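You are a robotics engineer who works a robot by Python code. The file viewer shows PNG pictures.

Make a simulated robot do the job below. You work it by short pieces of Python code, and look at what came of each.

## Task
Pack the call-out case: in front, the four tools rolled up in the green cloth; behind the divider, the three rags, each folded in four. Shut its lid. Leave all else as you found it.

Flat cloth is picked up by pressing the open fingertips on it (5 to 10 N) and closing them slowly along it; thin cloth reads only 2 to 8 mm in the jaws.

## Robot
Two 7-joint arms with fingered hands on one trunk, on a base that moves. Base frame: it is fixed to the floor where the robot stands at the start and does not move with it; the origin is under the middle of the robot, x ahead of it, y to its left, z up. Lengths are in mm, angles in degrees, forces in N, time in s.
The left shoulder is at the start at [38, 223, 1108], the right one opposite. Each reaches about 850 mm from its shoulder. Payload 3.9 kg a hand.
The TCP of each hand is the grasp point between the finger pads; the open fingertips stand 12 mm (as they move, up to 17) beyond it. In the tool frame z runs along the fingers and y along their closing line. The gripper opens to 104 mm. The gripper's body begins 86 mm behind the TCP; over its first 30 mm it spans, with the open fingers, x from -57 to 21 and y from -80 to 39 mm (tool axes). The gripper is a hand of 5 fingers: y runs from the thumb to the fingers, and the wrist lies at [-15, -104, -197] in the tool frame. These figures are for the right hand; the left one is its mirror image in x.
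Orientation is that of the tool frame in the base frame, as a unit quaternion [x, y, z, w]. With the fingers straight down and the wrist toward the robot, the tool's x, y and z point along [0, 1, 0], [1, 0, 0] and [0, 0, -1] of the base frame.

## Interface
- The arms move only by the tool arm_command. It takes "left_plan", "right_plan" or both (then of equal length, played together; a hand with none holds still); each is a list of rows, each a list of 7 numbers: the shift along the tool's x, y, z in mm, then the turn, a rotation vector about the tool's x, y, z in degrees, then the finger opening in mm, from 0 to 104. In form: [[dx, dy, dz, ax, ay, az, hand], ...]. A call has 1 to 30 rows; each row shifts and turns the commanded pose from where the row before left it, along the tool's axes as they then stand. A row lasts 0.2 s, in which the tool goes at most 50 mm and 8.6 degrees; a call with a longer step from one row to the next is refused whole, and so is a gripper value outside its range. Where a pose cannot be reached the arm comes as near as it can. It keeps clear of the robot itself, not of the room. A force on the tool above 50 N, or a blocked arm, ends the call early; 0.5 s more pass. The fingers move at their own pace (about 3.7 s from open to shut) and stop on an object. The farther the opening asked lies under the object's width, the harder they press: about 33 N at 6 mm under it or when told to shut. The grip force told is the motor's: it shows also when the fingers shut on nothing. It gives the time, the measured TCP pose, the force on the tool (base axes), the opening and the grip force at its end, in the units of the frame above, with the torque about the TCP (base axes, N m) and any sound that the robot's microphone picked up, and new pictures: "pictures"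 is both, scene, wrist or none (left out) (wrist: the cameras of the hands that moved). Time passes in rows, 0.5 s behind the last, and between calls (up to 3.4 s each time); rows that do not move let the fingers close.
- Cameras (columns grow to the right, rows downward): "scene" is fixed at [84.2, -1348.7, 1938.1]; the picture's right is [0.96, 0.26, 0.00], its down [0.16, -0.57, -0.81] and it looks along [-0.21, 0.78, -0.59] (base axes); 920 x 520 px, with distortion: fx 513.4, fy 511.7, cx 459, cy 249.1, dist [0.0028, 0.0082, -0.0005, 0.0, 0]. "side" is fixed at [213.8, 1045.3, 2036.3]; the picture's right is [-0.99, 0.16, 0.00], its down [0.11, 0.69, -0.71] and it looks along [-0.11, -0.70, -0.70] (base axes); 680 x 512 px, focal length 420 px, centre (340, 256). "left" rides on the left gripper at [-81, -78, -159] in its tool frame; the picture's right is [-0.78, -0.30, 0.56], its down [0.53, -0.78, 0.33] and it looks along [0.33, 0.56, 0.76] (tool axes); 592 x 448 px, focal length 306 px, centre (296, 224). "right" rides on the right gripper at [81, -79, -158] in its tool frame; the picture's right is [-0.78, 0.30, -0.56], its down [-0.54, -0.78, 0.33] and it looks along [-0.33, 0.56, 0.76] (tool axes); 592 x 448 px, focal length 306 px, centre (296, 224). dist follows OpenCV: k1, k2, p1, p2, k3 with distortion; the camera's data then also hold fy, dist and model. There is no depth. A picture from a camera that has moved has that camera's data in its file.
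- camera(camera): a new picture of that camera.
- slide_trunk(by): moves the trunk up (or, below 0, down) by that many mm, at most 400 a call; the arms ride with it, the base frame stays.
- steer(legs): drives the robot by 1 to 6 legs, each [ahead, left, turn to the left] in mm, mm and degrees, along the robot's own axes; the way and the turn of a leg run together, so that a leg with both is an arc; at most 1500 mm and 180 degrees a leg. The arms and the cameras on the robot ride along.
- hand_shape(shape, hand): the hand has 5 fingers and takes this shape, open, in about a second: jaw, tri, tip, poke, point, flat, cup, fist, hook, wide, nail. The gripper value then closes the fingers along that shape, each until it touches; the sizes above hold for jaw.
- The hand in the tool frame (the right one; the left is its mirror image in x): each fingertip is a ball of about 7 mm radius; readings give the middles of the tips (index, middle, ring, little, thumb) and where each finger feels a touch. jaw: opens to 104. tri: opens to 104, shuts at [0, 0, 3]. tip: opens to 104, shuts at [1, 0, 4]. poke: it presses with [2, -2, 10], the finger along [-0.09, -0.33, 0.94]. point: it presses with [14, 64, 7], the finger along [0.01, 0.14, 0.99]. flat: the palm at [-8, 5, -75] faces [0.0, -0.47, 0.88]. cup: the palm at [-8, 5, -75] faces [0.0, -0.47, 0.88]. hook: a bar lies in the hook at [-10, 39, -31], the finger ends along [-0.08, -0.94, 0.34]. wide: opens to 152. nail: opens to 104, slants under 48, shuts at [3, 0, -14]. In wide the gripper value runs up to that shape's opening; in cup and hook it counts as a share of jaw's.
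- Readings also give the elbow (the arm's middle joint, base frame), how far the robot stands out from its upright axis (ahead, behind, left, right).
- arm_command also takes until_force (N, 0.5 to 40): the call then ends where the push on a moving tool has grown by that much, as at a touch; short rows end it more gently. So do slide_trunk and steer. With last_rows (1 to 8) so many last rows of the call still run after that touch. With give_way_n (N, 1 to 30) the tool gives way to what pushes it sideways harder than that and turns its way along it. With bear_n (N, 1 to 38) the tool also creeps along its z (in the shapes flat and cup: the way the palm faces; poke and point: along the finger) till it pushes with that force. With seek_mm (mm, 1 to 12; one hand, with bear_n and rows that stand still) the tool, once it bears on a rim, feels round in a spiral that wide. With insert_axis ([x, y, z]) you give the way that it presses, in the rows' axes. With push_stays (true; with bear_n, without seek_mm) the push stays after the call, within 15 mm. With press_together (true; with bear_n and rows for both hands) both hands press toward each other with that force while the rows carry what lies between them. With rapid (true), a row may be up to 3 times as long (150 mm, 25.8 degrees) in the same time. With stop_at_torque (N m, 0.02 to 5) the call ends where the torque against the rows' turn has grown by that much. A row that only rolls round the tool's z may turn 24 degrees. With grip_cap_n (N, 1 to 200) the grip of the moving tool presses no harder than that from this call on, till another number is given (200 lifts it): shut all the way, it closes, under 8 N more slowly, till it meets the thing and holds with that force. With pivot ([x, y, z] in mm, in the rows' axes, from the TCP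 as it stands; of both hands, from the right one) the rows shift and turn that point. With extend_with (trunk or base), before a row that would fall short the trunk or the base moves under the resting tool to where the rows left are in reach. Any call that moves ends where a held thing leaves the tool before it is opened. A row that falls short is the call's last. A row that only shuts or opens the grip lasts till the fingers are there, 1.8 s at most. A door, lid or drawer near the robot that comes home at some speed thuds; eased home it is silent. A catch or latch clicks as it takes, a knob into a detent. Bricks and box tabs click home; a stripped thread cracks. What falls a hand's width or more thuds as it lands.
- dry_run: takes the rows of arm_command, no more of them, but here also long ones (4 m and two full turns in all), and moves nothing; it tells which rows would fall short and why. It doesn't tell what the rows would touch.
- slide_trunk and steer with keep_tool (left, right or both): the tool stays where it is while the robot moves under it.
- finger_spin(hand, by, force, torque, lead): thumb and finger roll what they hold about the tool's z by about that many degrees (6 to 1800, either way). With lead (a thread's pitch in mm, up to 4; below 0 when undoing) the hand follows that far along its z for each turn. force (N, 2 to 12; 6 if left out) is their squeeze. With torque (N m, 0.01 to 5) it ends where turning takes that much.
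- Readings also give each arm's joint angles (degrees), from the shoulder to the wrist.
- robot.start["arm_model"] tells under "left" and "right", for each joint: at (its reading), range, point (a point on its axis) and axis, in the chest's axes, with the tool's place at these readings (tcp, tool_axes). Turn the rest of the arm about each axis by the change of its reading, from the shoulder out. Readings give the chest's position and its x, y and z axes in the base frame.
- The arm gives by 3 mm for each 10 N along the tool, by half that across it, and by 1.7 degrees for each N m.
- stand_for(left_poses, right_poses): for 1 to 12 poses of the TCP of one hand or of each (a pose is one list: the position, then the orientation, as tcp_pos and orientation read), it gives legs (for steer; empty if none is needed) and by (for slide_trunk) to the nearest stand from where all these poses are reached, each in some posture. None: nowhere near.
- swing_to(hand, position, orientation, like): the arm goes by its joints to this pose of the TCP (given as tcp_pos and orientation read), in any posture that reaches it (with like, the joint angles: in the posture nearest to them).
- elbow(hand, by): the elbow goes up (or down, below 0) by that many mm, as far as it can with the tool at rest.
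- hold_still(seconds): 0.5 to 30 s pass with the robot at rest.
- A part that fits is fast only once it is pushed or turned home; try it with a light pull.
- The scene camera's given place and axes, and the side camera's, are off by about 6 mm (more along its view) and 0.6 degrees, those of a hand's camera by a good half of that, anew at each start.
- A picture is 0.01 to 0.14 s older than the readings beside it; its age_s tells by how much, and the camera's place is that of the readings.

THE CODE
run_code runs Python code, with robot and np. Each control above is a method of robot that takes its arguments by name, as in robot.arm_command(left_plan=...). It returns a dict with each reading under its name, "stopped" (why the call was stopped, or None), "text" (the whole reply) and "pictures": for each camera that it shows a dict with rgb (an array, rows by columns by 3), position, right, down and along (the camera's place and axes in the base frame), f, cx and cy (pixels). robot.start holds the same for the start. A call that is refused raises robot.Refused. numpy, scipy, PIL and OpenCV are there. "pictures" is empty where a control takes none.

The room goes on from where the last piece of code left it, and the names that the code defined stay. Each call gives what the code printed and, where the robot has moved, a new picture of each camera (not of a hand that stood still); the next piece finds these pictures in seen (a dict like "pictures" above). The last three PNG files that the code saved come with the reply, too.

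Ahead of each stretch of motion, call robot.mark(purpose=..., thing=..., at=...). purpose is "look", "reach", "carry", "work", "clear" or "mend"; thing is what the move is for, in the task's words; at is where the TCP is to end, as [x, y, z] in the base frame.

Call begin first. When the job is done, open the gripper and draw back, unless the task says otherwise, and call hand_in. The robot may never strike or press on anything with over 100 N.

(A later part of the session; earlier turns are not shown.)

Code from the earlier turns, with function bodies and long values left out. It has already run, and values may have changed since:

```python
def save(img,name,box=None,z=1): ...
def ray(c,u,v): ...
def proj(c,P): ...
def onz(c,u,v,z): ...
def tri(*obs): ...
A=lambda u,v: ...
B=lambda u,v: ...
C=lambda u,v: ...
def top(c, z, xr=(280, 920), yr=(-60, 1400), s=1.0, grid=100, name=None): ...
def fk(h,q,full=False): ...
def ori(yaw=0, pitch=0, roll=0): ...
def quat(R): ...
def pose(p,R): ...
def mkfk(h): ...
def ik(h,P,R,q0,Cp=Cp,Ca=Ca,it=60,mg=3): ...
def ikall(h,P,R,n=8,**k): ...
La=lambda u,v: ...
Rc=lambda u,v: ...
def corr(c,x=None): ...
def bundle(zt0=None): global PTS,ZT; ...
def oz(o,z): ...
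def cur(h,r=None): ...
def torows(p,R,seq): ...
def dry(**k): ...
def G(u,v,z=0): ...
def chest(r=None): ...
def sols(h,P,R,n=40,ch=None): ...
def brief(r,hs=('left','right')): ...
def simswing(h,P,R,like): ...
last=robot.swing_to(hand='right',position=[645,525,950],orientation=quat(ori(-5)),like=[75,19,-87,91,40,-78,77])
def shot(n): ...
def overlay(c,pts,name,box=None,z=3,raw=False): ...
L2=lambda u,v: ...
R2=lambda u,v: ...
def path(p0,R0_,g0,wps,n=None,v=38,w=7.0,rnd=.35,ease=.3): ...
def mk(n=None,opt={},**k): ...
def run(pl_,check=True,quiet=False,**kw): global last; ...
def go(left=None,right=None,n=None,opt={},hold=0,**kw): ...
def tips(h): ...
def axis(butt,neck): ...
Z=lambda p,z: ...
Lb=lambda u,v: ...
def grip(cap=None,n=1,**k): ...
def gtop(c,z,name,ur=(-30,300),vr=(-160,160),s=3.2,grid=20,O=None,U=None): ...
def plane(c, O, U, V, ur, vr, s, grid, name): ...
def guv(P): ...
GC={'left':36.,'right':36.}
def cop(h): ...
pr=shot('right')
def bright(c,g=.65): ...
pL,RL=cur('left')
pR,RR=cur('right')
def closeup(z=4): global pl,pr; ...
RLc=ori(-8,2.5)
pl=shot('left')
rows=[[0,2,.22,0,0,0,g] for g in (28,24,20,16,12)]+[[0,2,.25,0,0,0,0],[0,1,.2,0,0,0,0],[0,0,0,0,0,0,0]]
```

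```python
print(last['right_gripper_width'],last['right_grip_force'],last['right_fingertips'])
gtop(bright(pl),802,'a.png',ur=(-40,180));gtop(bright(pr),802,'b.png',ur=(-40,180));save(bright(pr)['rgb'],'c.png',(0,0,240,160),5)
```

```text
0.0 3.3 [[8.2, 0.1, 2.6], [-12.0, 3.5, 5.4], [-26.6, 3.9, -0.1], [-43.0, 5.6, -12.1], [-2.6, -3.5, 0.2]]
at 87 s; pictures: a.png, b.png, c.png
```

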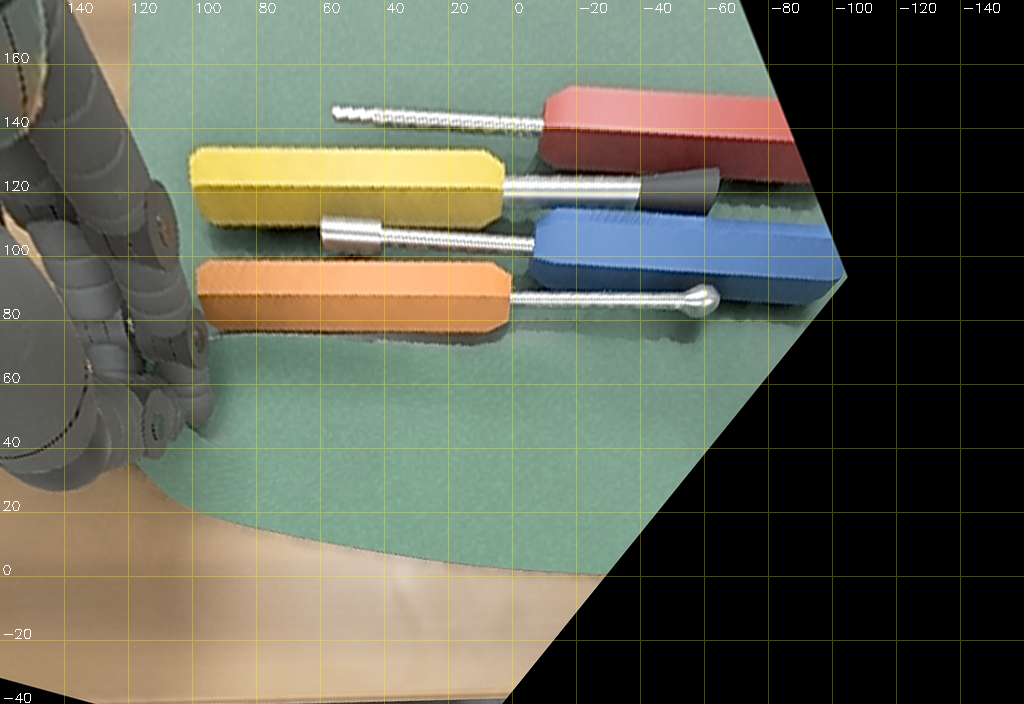

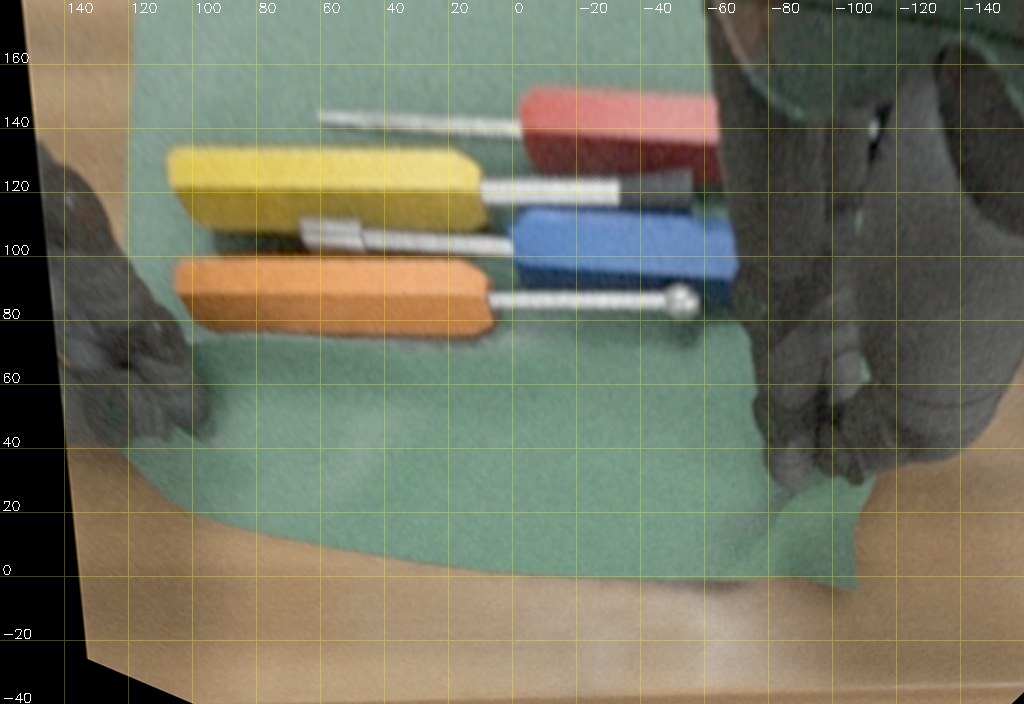

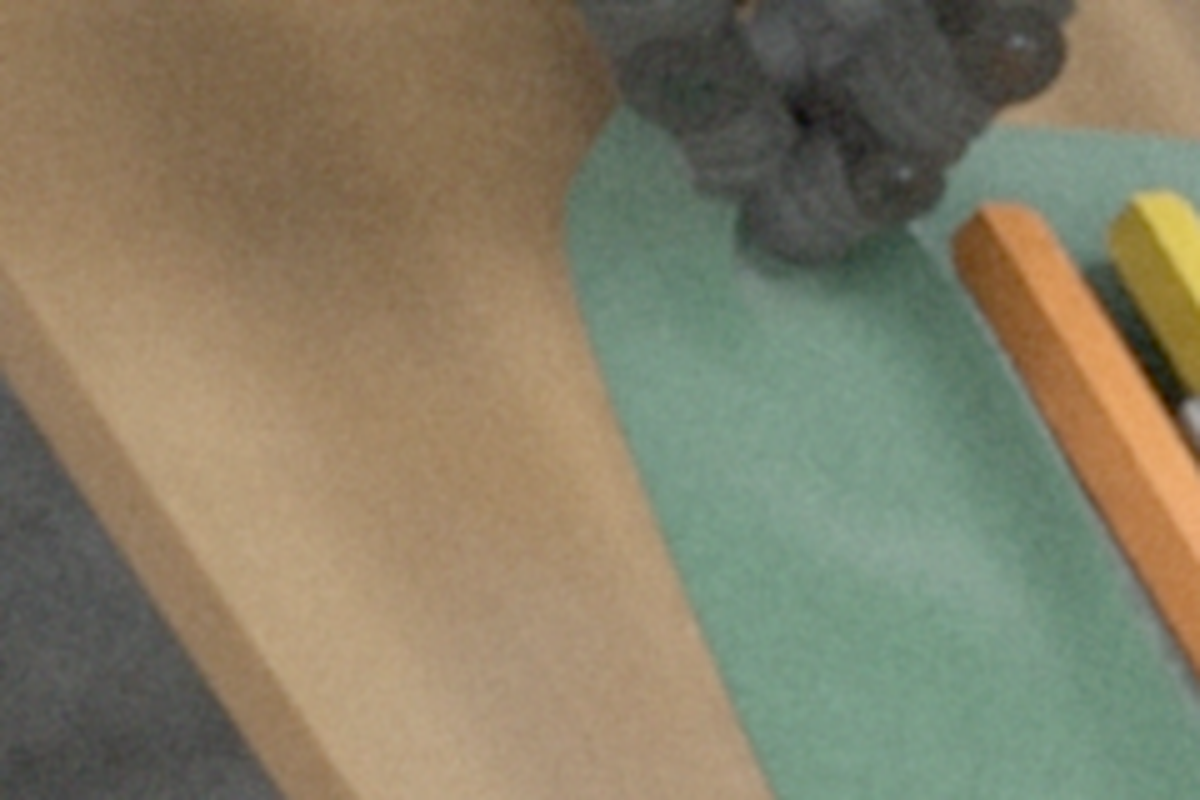

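```python
robot.mark(purpose='mend',thing='the green cloth',at=G(27,-98,25).tolist())
pL,RL=cur('left');pR,RR=cur('right');RRc=ori(0,0);GC['right']=56.
go(left=[(pL+[0,0,16],ori(-14,2),0)],right=[(G(27,-98,32),RRc,56)],n=10)
print(last['left_fingertips'],last['right_fingertips'])
closeup();gtop(bright(pr),802,'c.png',ur=(-40,180))
```

```text
t 88.8 stopped stopped in row 7 (left hand): the held thing left the tool; the commanded pose is now the measured one
left [461.2 648.8 816.6] z [0.03, -0.01, -1.0] y [0.98, -0.2, 0.03] F [-0.2, -0.2, 0.3] w 0.0 gf 20.0 q [43.0, 39.0, -88.0, 122.0, 5.0, -78.0, 83.0]
right [424.5 451.5 829. ] z [0.01, 0.0, -1.0] y [0.99, 0.16, 0.01] F [-0.3, 0.7, -0.3] w 55.6 gf 0.1 q [46.0, 47.0, -91.0, 128.0, 8.0, -72.0, 79.0]
   left joints allow a turn about the tool's z of [70.0, -50.0]
   right joints allow a turn about the tool's z of [50.0, -60.0]
[[-8.9, 4.2, 3.3], [11.9, 5.4, 2.8], [27.8, 1.2, 0.9], [43.1, 2.7, -12.3], [1.2, 3.5, -0.6]] [[6.0, 35.3, 4.5], [-11.0, 34.7, 4.3], [-27.7, 34.4, 0.8], [-42.1, 37.7, -12.6], [0.4, -36.2, 3.7]]
at 89 s; pictures: scene, right, left, side, a.png, b.png, c.png
```

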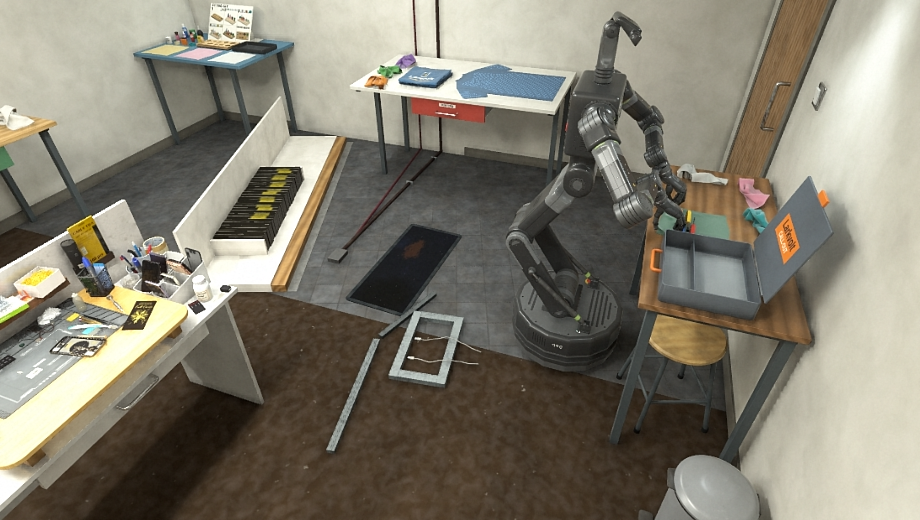

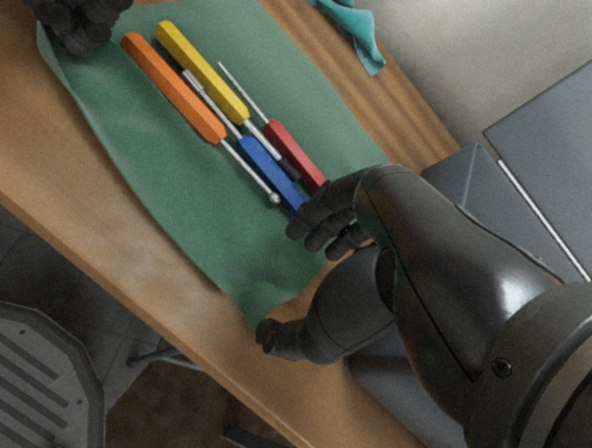

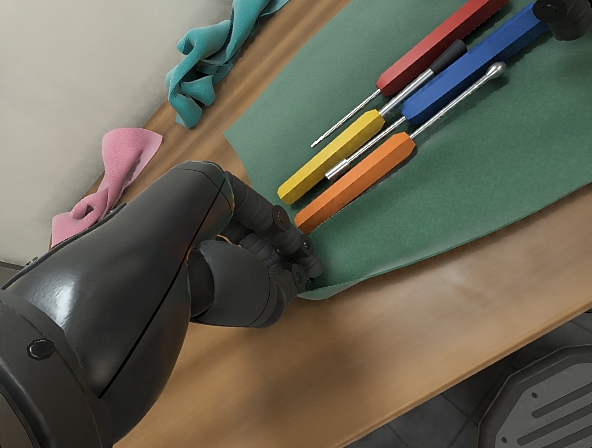

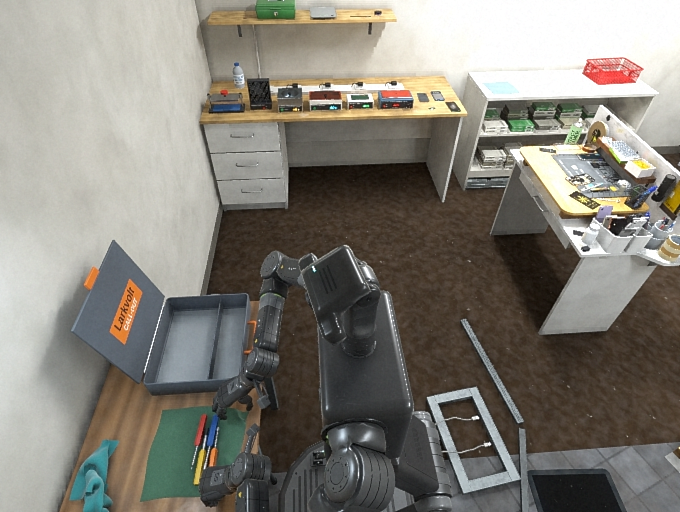

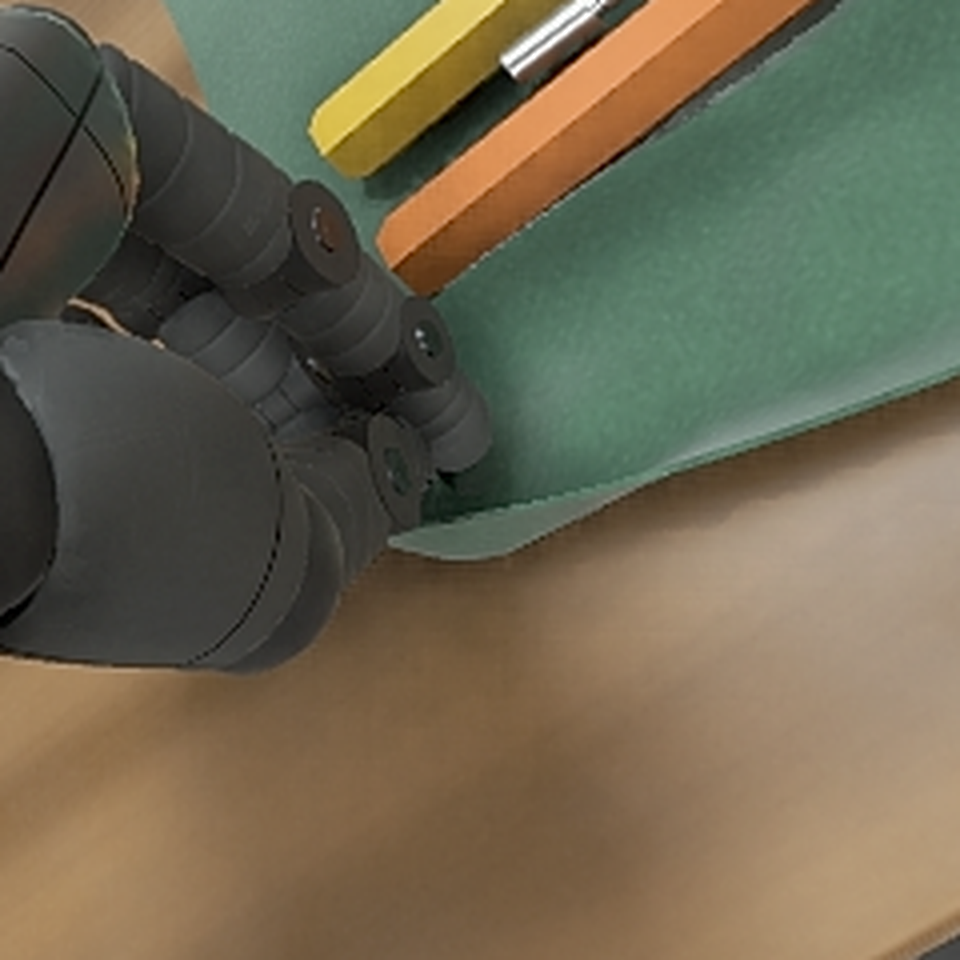

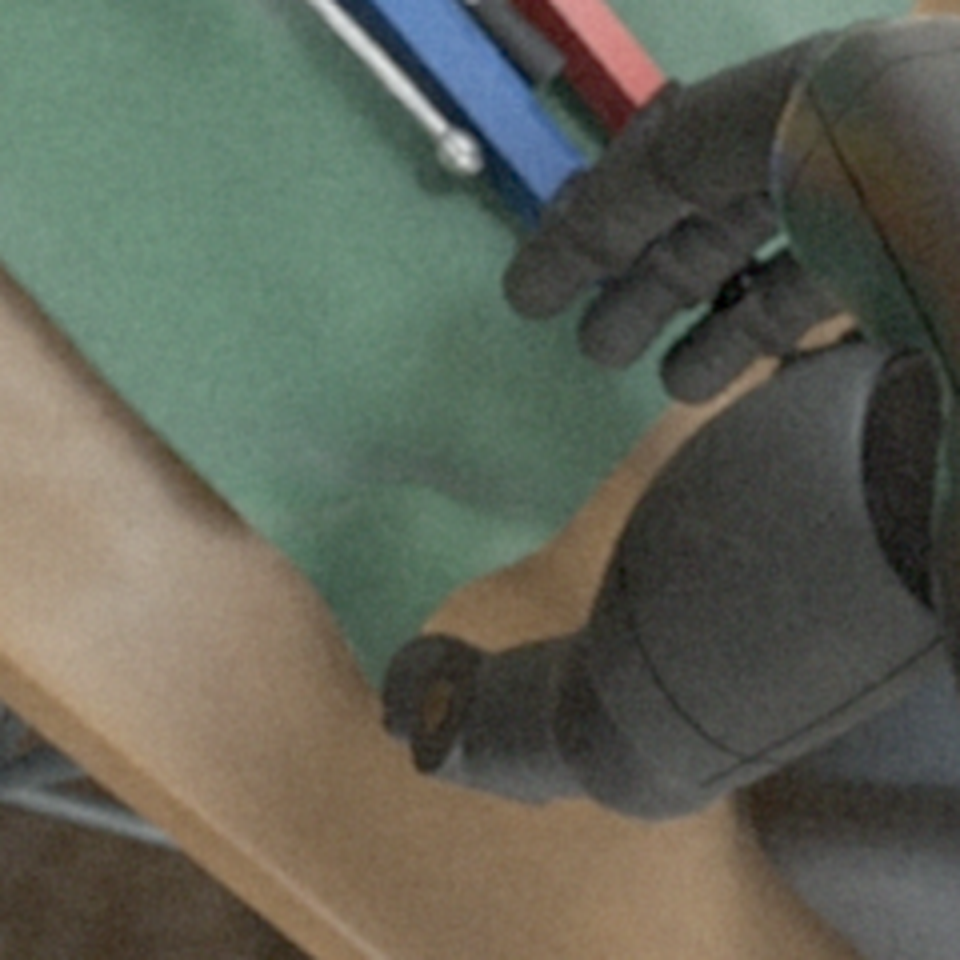

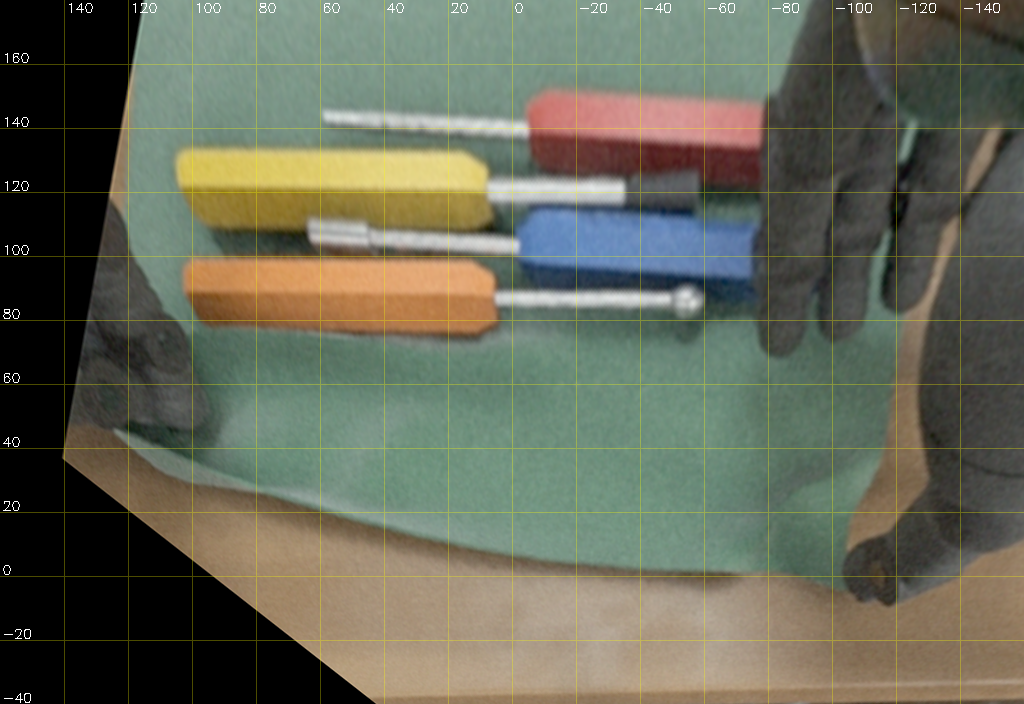

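```python
RRc=ori(4,0.3);GC['right']=48.
robot.mark(purpose='work',thing='the green cloth',at=G(33,-90,13).tolist())
go(right=[(G(33,-88,16),RRc,48)],n=3,quiet=True)
run({'right':[[0,0,0,0,0,0,48]]*4},check=False,bear_n=7,grip_cap_n=8)
print(cop('right'),guv(tips('right')))
a=shot('right')
run({'right':[[0,.7,0,0,0,0,g] for g in (44,40,36,32,28,24,20,16)]},check=False,bear_n=7)
print(cop('right'),guv(tips('right')),last['right_fingertips'],last['left_grip_force'])
closeup();save(bright(a,.7)['rgb'],'c.png',(160,160,400,400),4)
```

```text
t 90.8 stopped None
right [430.9 460.3 812.2] z [0.01, -0.0, -1.0] y [1.0, 0.07, 0.01] F [0.2, -0.4, 10.2] w 48.0 gf 0.0 q [43.0, 43.0, -90.0, 124.0, 6.0, -76.0, 82.0]
   right joints allow a turn about the tool's z of [50.0, -70.0]
   left_mean force [-0.18, -0.14, 0.34]
   right_mean force [-0.01, -0.16, 4.21]
[ -3.7 -25.1] [[  61.8  -76.1    8.3]
 [  65.2  -93.     9.7]
 [  68.6 -108.7   12.6]
 [  73.7 -122.3   24.8]
 [   2.7  -93.6    8.4]]
t 93.8 stopped None
right [437.9 460.8 810.9] z [0.02, 0.0, -1.0] y [1.0, 0.07, 0.02] F [1.8, 0.2, 6.1] w 19.2 gf 8.1 q [43.0, 42.0, -90.0, 123.0, 6.0, -75.0, 82.0]
   right joints allow a turn about the tool's z of [50.0, -70.0]
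[-4.9 17.8] [[  52.5  -77.7    8. ]
 [  56.9  -93.5    9. ]
 [  58.  -110.    11.6]
 [  62.7 -125.3   23.7]
 [  33.9  -86.1   10.5]] [[5.6, 13.8, 3.1], [-10.7, 15.4, 2.1], [-27.1, 13.6, -0.5], [-43.0, 15.7, -12.6], [0.7, -6.0, 0.3]] 20.3
at 94 s; pictures: scene, right, side, a.png, b.png, c.png
```

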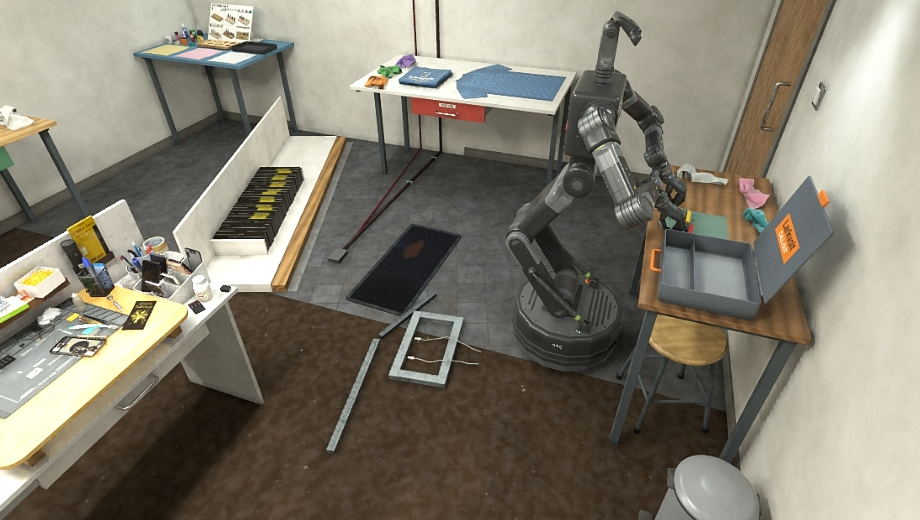

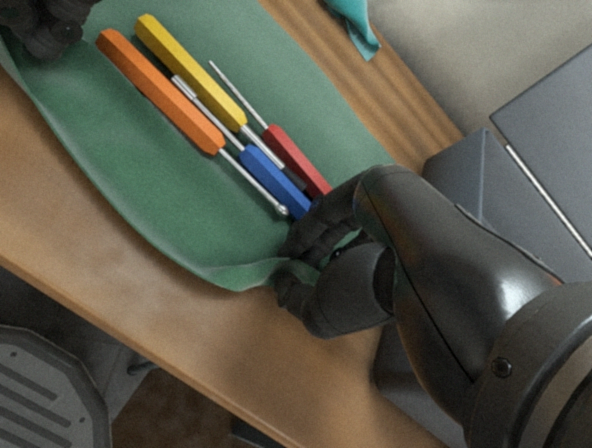

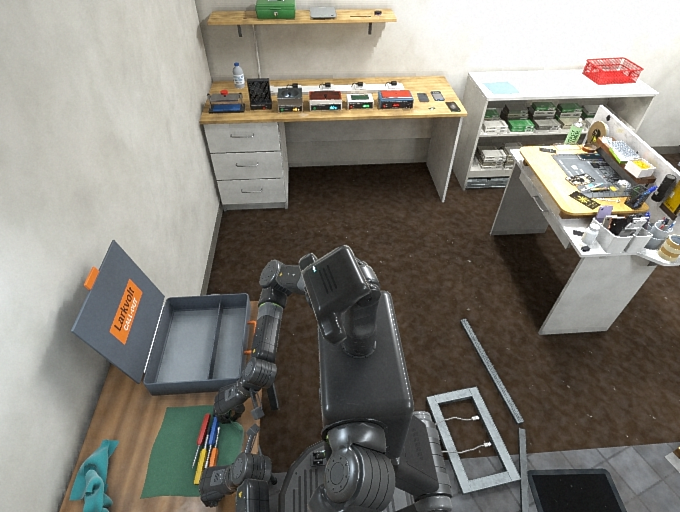

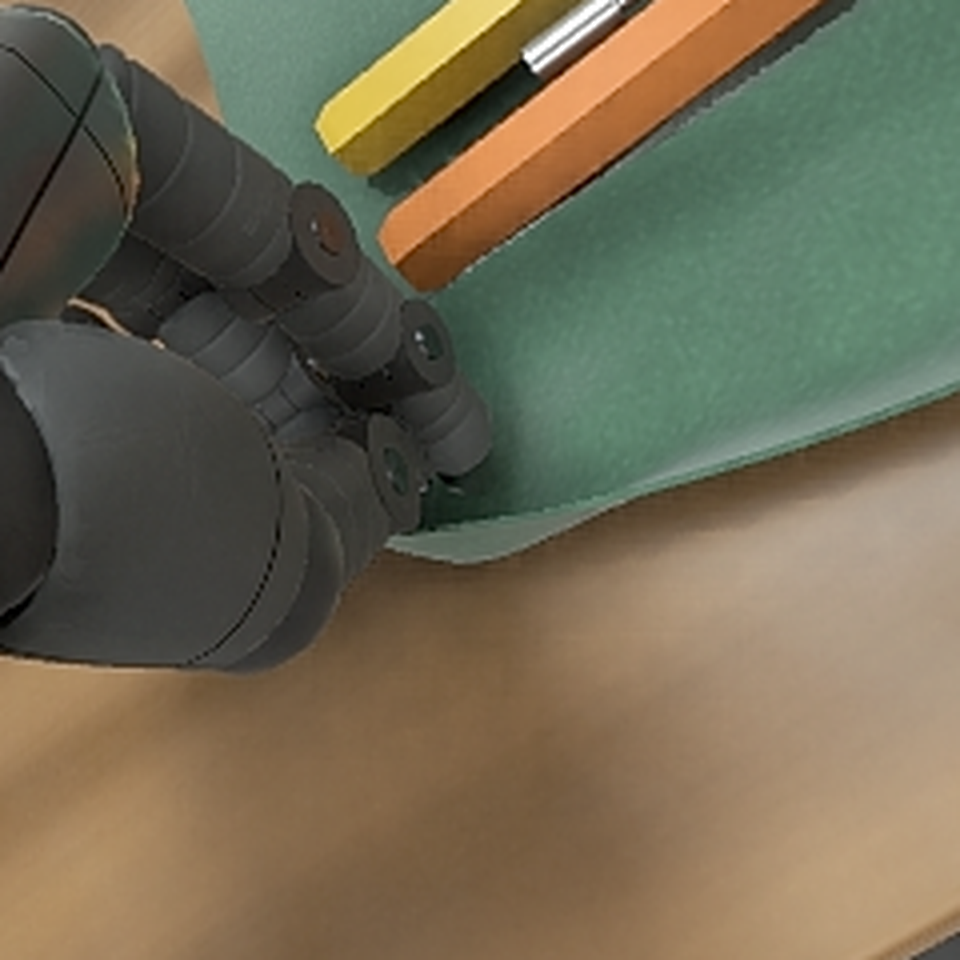

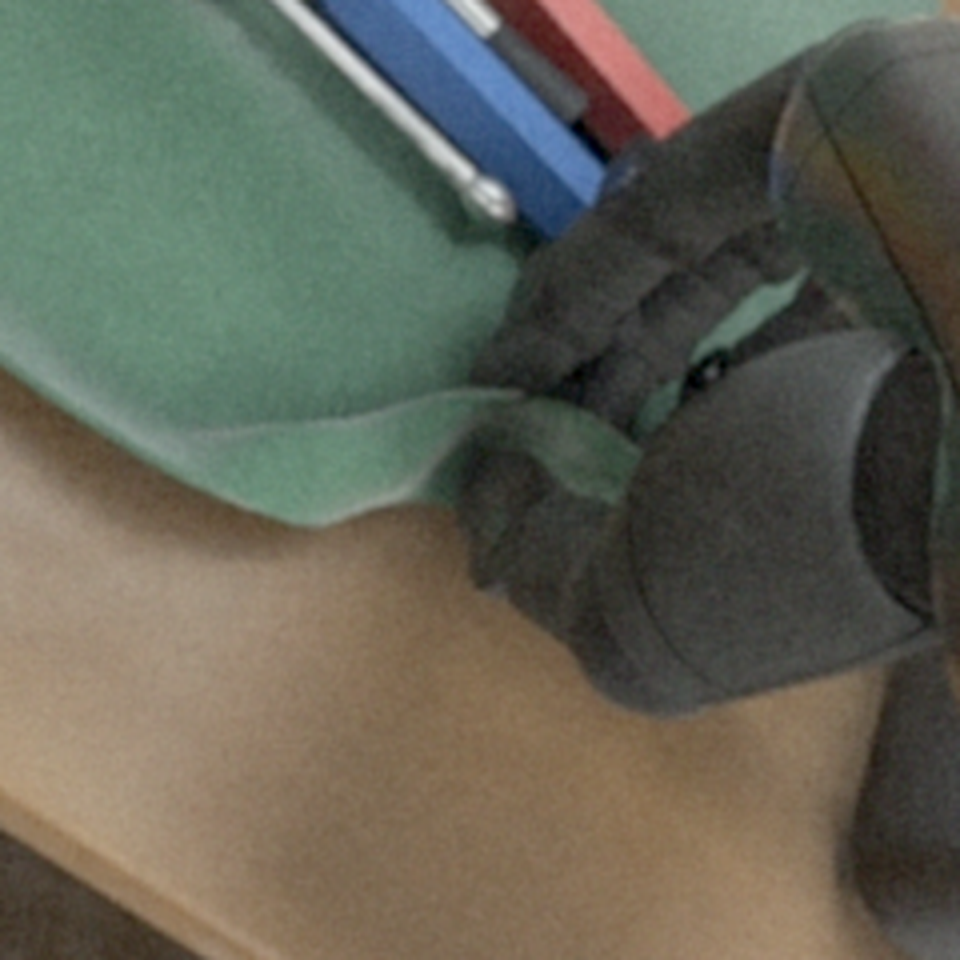

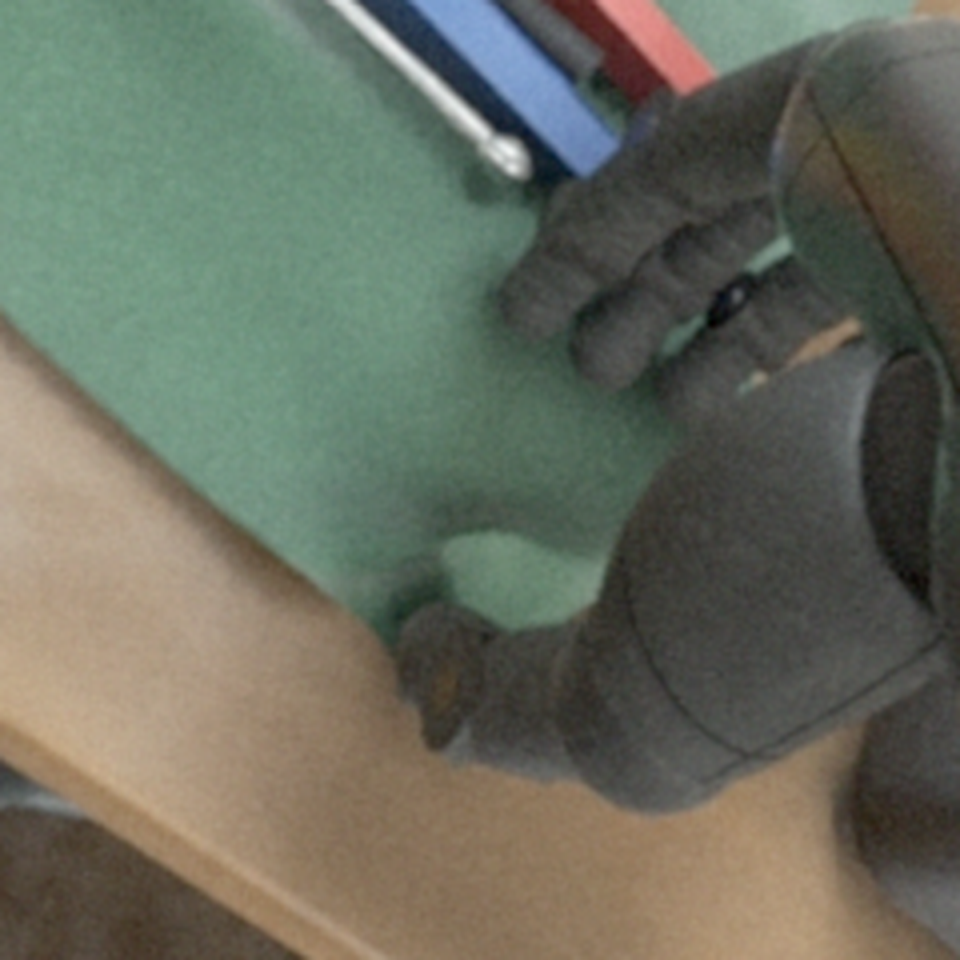

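```python
run({'right':[[0,0,0,0,0,0,0]]*2},check=False,bear_n=4)
print(last['right_fingertips'],last['left_grip_force'])
closeup()
```

```text
t 95.1 stopped None
right [436.9 460.6 810.9] z [0.01, 0.0, -1.0] y [1.0, 0.07, 0.01] F [1.2, 0.3, 3.3] w 14.0 gf 8.0 q [43.0, 42.0, -90.0, 123.0, 6.0, -75.0, 82.0]
   right joints allow a turn about the tool's z of [50.0, -70.0]
   left_mean force [-0.13, -0.17, 0.34]
   right_mean force [1.38, 0.64, 5.12]
[[5.8, 11.5, 2.7], [-11.2, 13.1, 2.7], [-26.7, 9.6, -0.1], [-42.5, 11.8, -12.3], [0.8, -3.8, -0.4]] 19.8
at 95 s; pictures: scene, right, side, a.png, b.png
```

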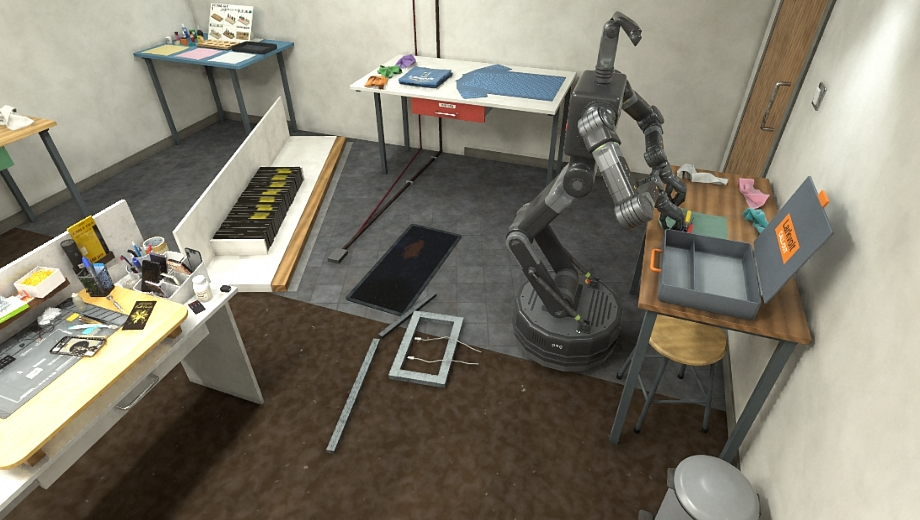

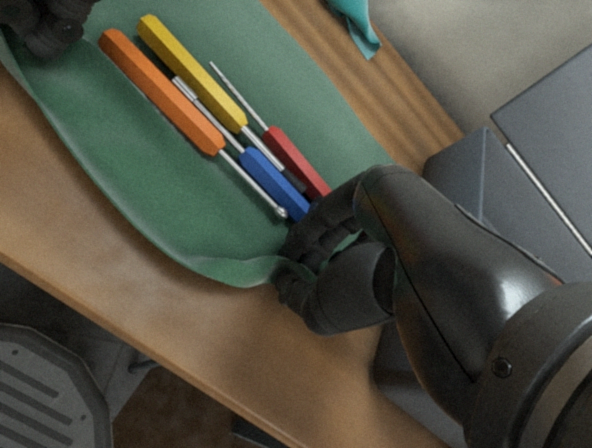

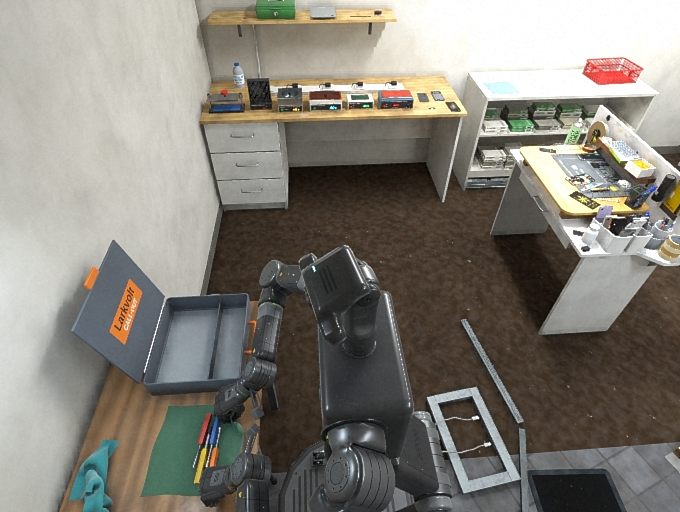

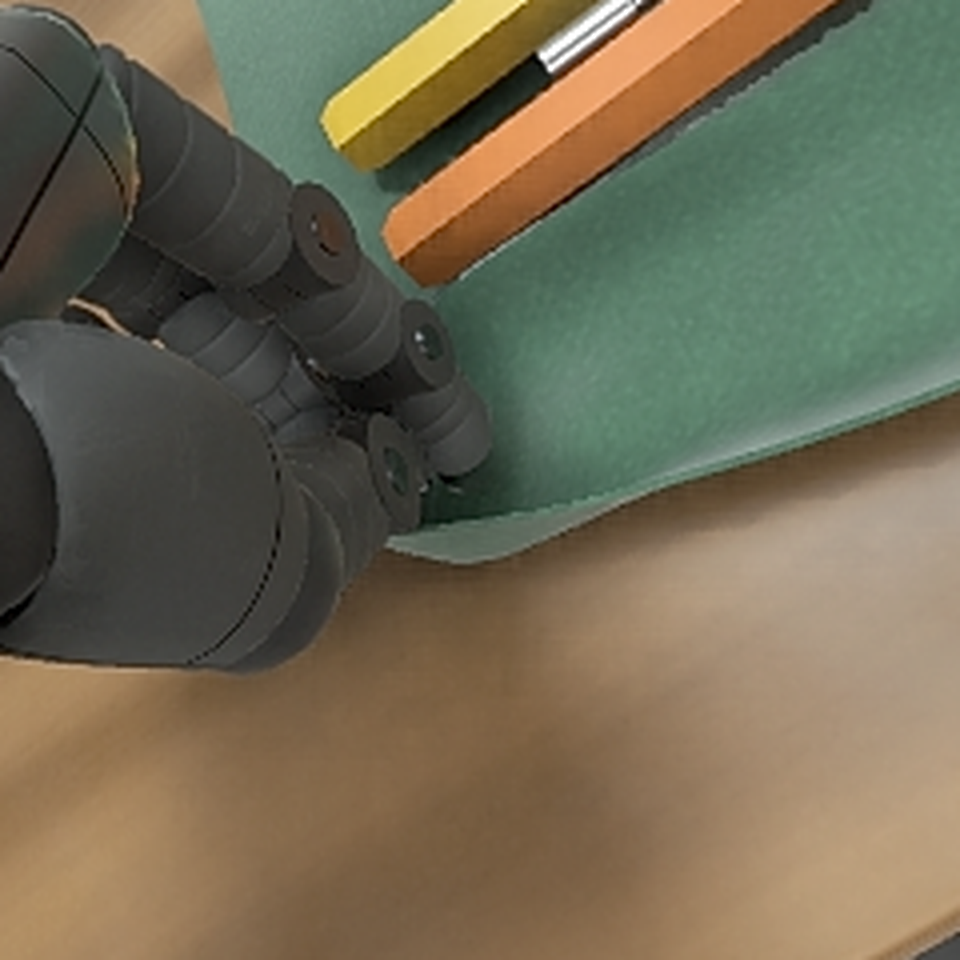

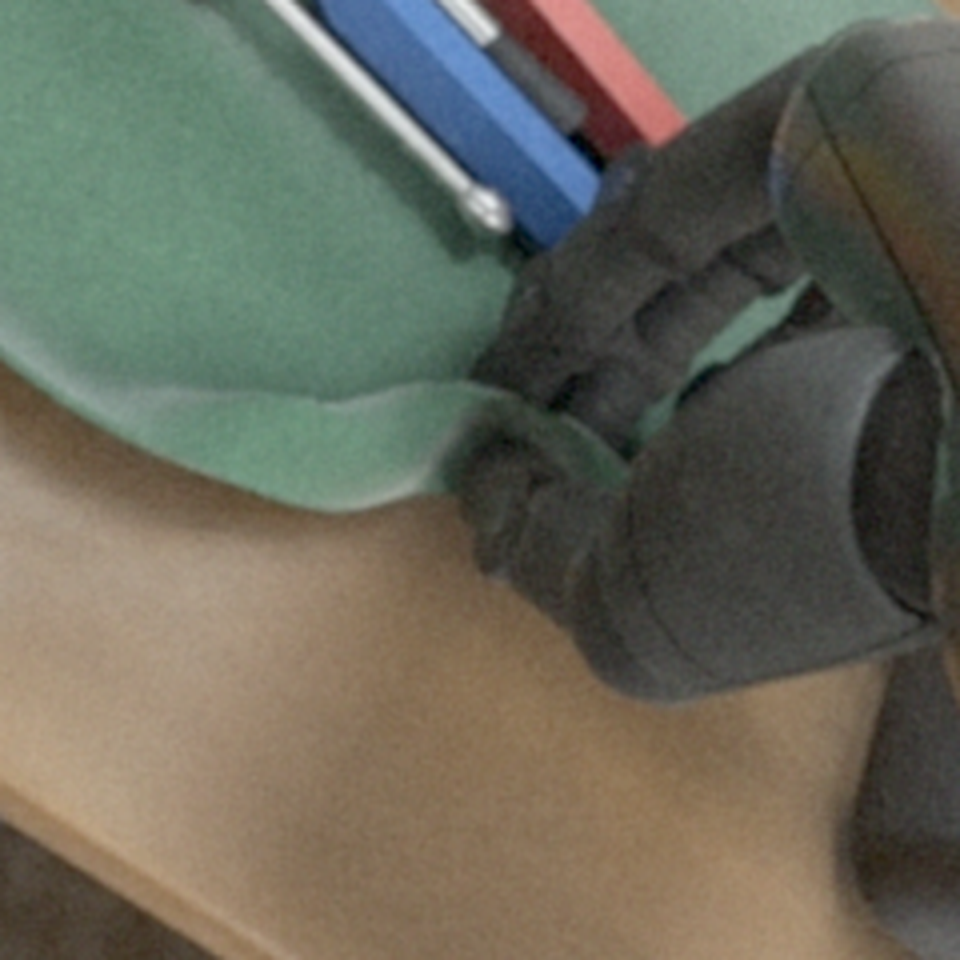

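```python
robot.mark(purpose='work',thing='the four tools rolled up in the green cloth',at=G(80,101,50).tolist())
print(guv(cur('left')[0]),guv(cur('right')[0]))
go(left=[(G(47,103,36),ori(-13,0),0,2.5),(G(60,102,48),ori(-14,-4),0,2),(G(80,101,52),ori(-14,-10),0,2)],
   right=[(G(44,-87,36),ori(4,0),0,2.5),(G(58,-87,48),ori(3,-4),0,2),(G(78,-87,52),ori(2,-10),0,2)])
print(last['left_fingertips'],last['right_fingertips'])
closeup()
```

```text
[[ 43.2 104.   16.5]] [[ 38.9 -86.   10.9]]
t 97.8 stopped None
left [497.8 642.1 852. ] z [-0.17, 0.04, -0.98] y [0.96, -0.24, -0.17] F [-0.1, 0.1, 0.2] w 0.4 gf 3.4 q [53.0, 36.0, -82.0, 115.0, 32.0, -79.0, 70.0]
right [475.6 454.9 849.8] z [-0.18, -0.01, -0.98] y [0.98, 0.03, -0.18] F [-0.2, 0.3, -0.2] w 13.6 gf 8.2 q [53.0, 40.0, -83.0, 117.0, 31.0, -79.0, 73.0]
   right joints allow a turn about the tool's z of [100.0, -220.0]
   left joints allow a turn about the tool's z of [220.0, -110.0]
[[-8.3, 4.0, 3.7], [10.9, 5.1, 4.2], [28.0, 2.4, 1.0], [43.0, 6.1, -11.6], [2.3, -0.1, -1.1]] [[6.1, 10.9, 2.5], [-11.2, 13.1, 2.7], [-26.7, 9.6, -0.1], [-42.5, 11.8, -12.3], [0.8, -3.8, -0.4]]
at 98 s; pictures: scene, right, left, side, a.png, b.png
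```

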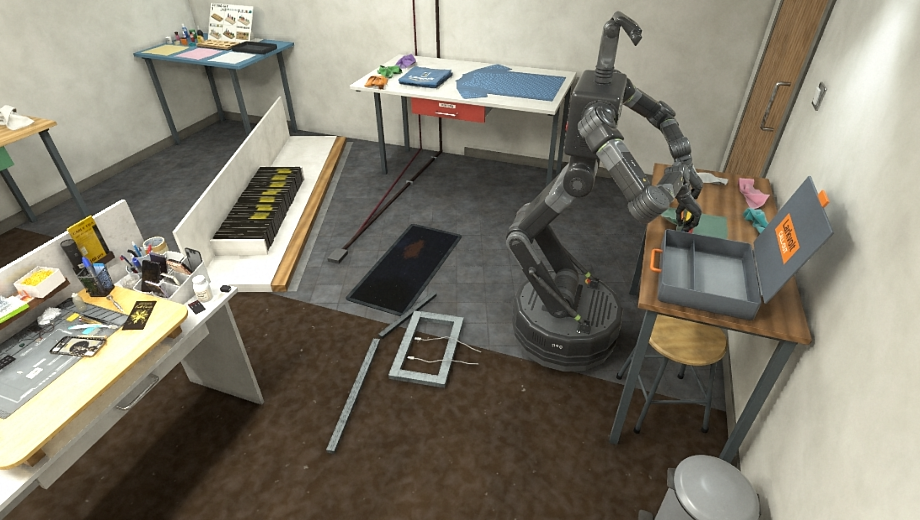

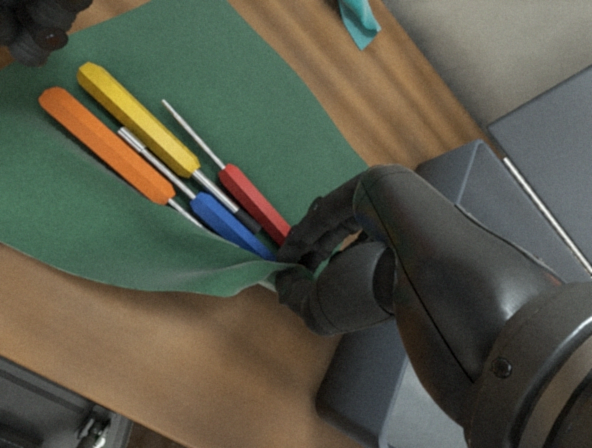

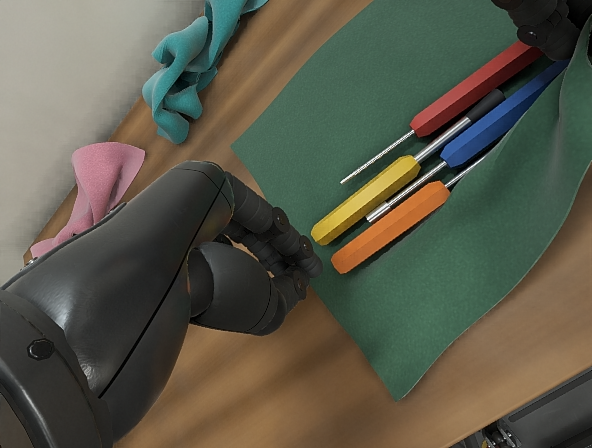

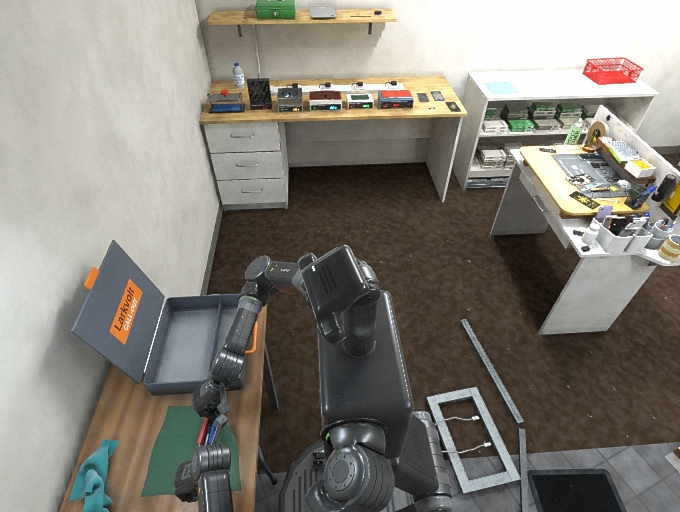

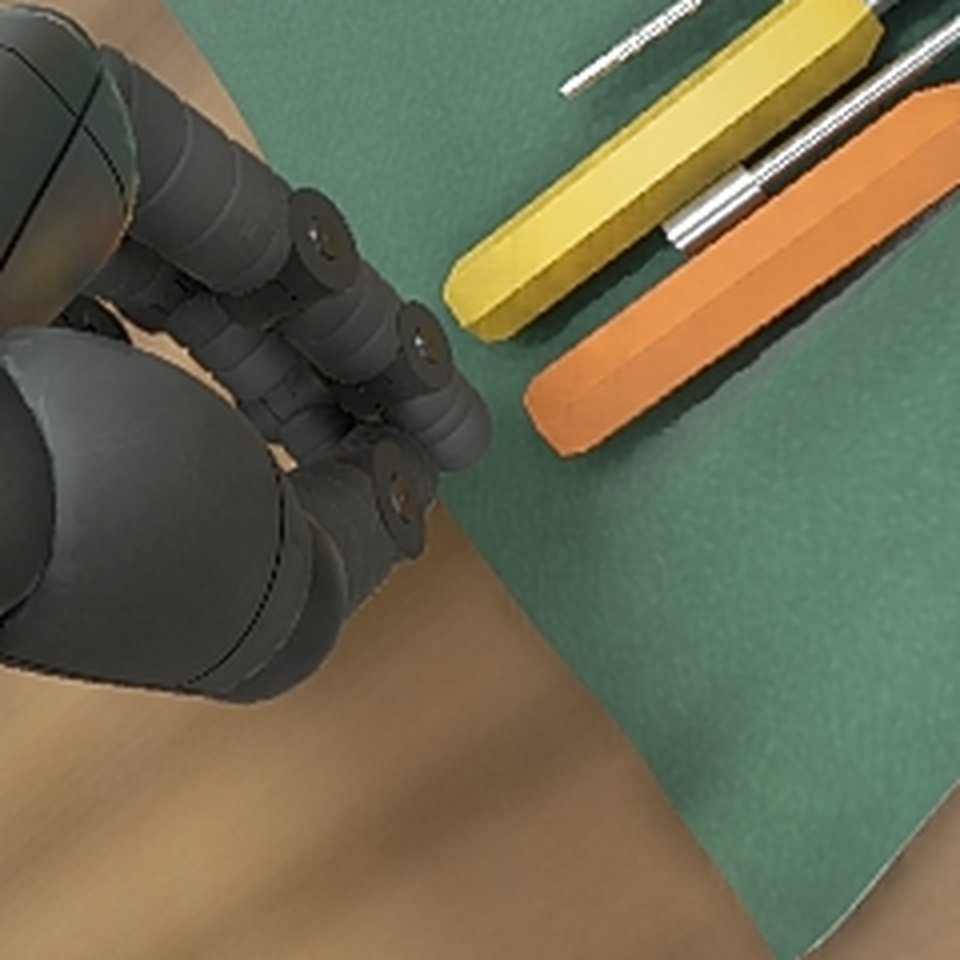

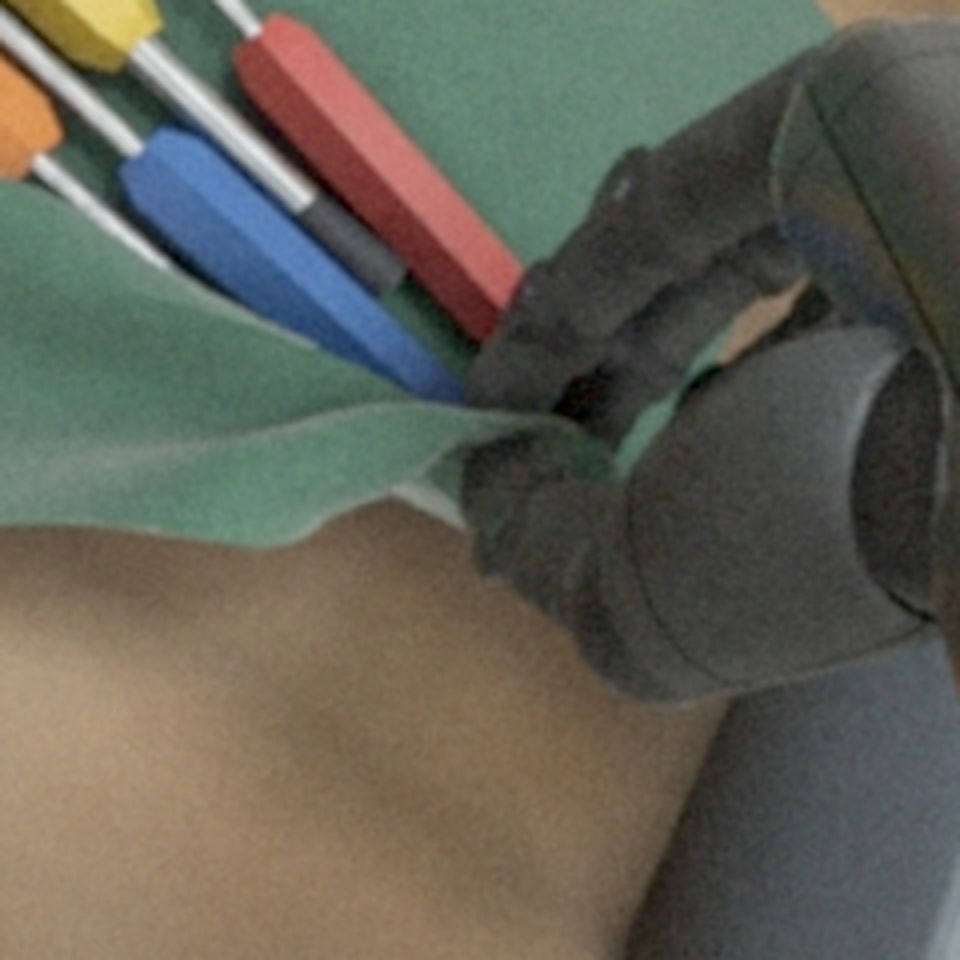

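```python
gtop(bright(pl),802,'a.png',ur=(-40,300));gtop(bright(pr),802,'b.png',ur=(-40,300));gtop(bright(pl),811,'c.png',ur=(-40,200))
```

```text
at 98 s; pictures: a.png, b.png, c.png
```

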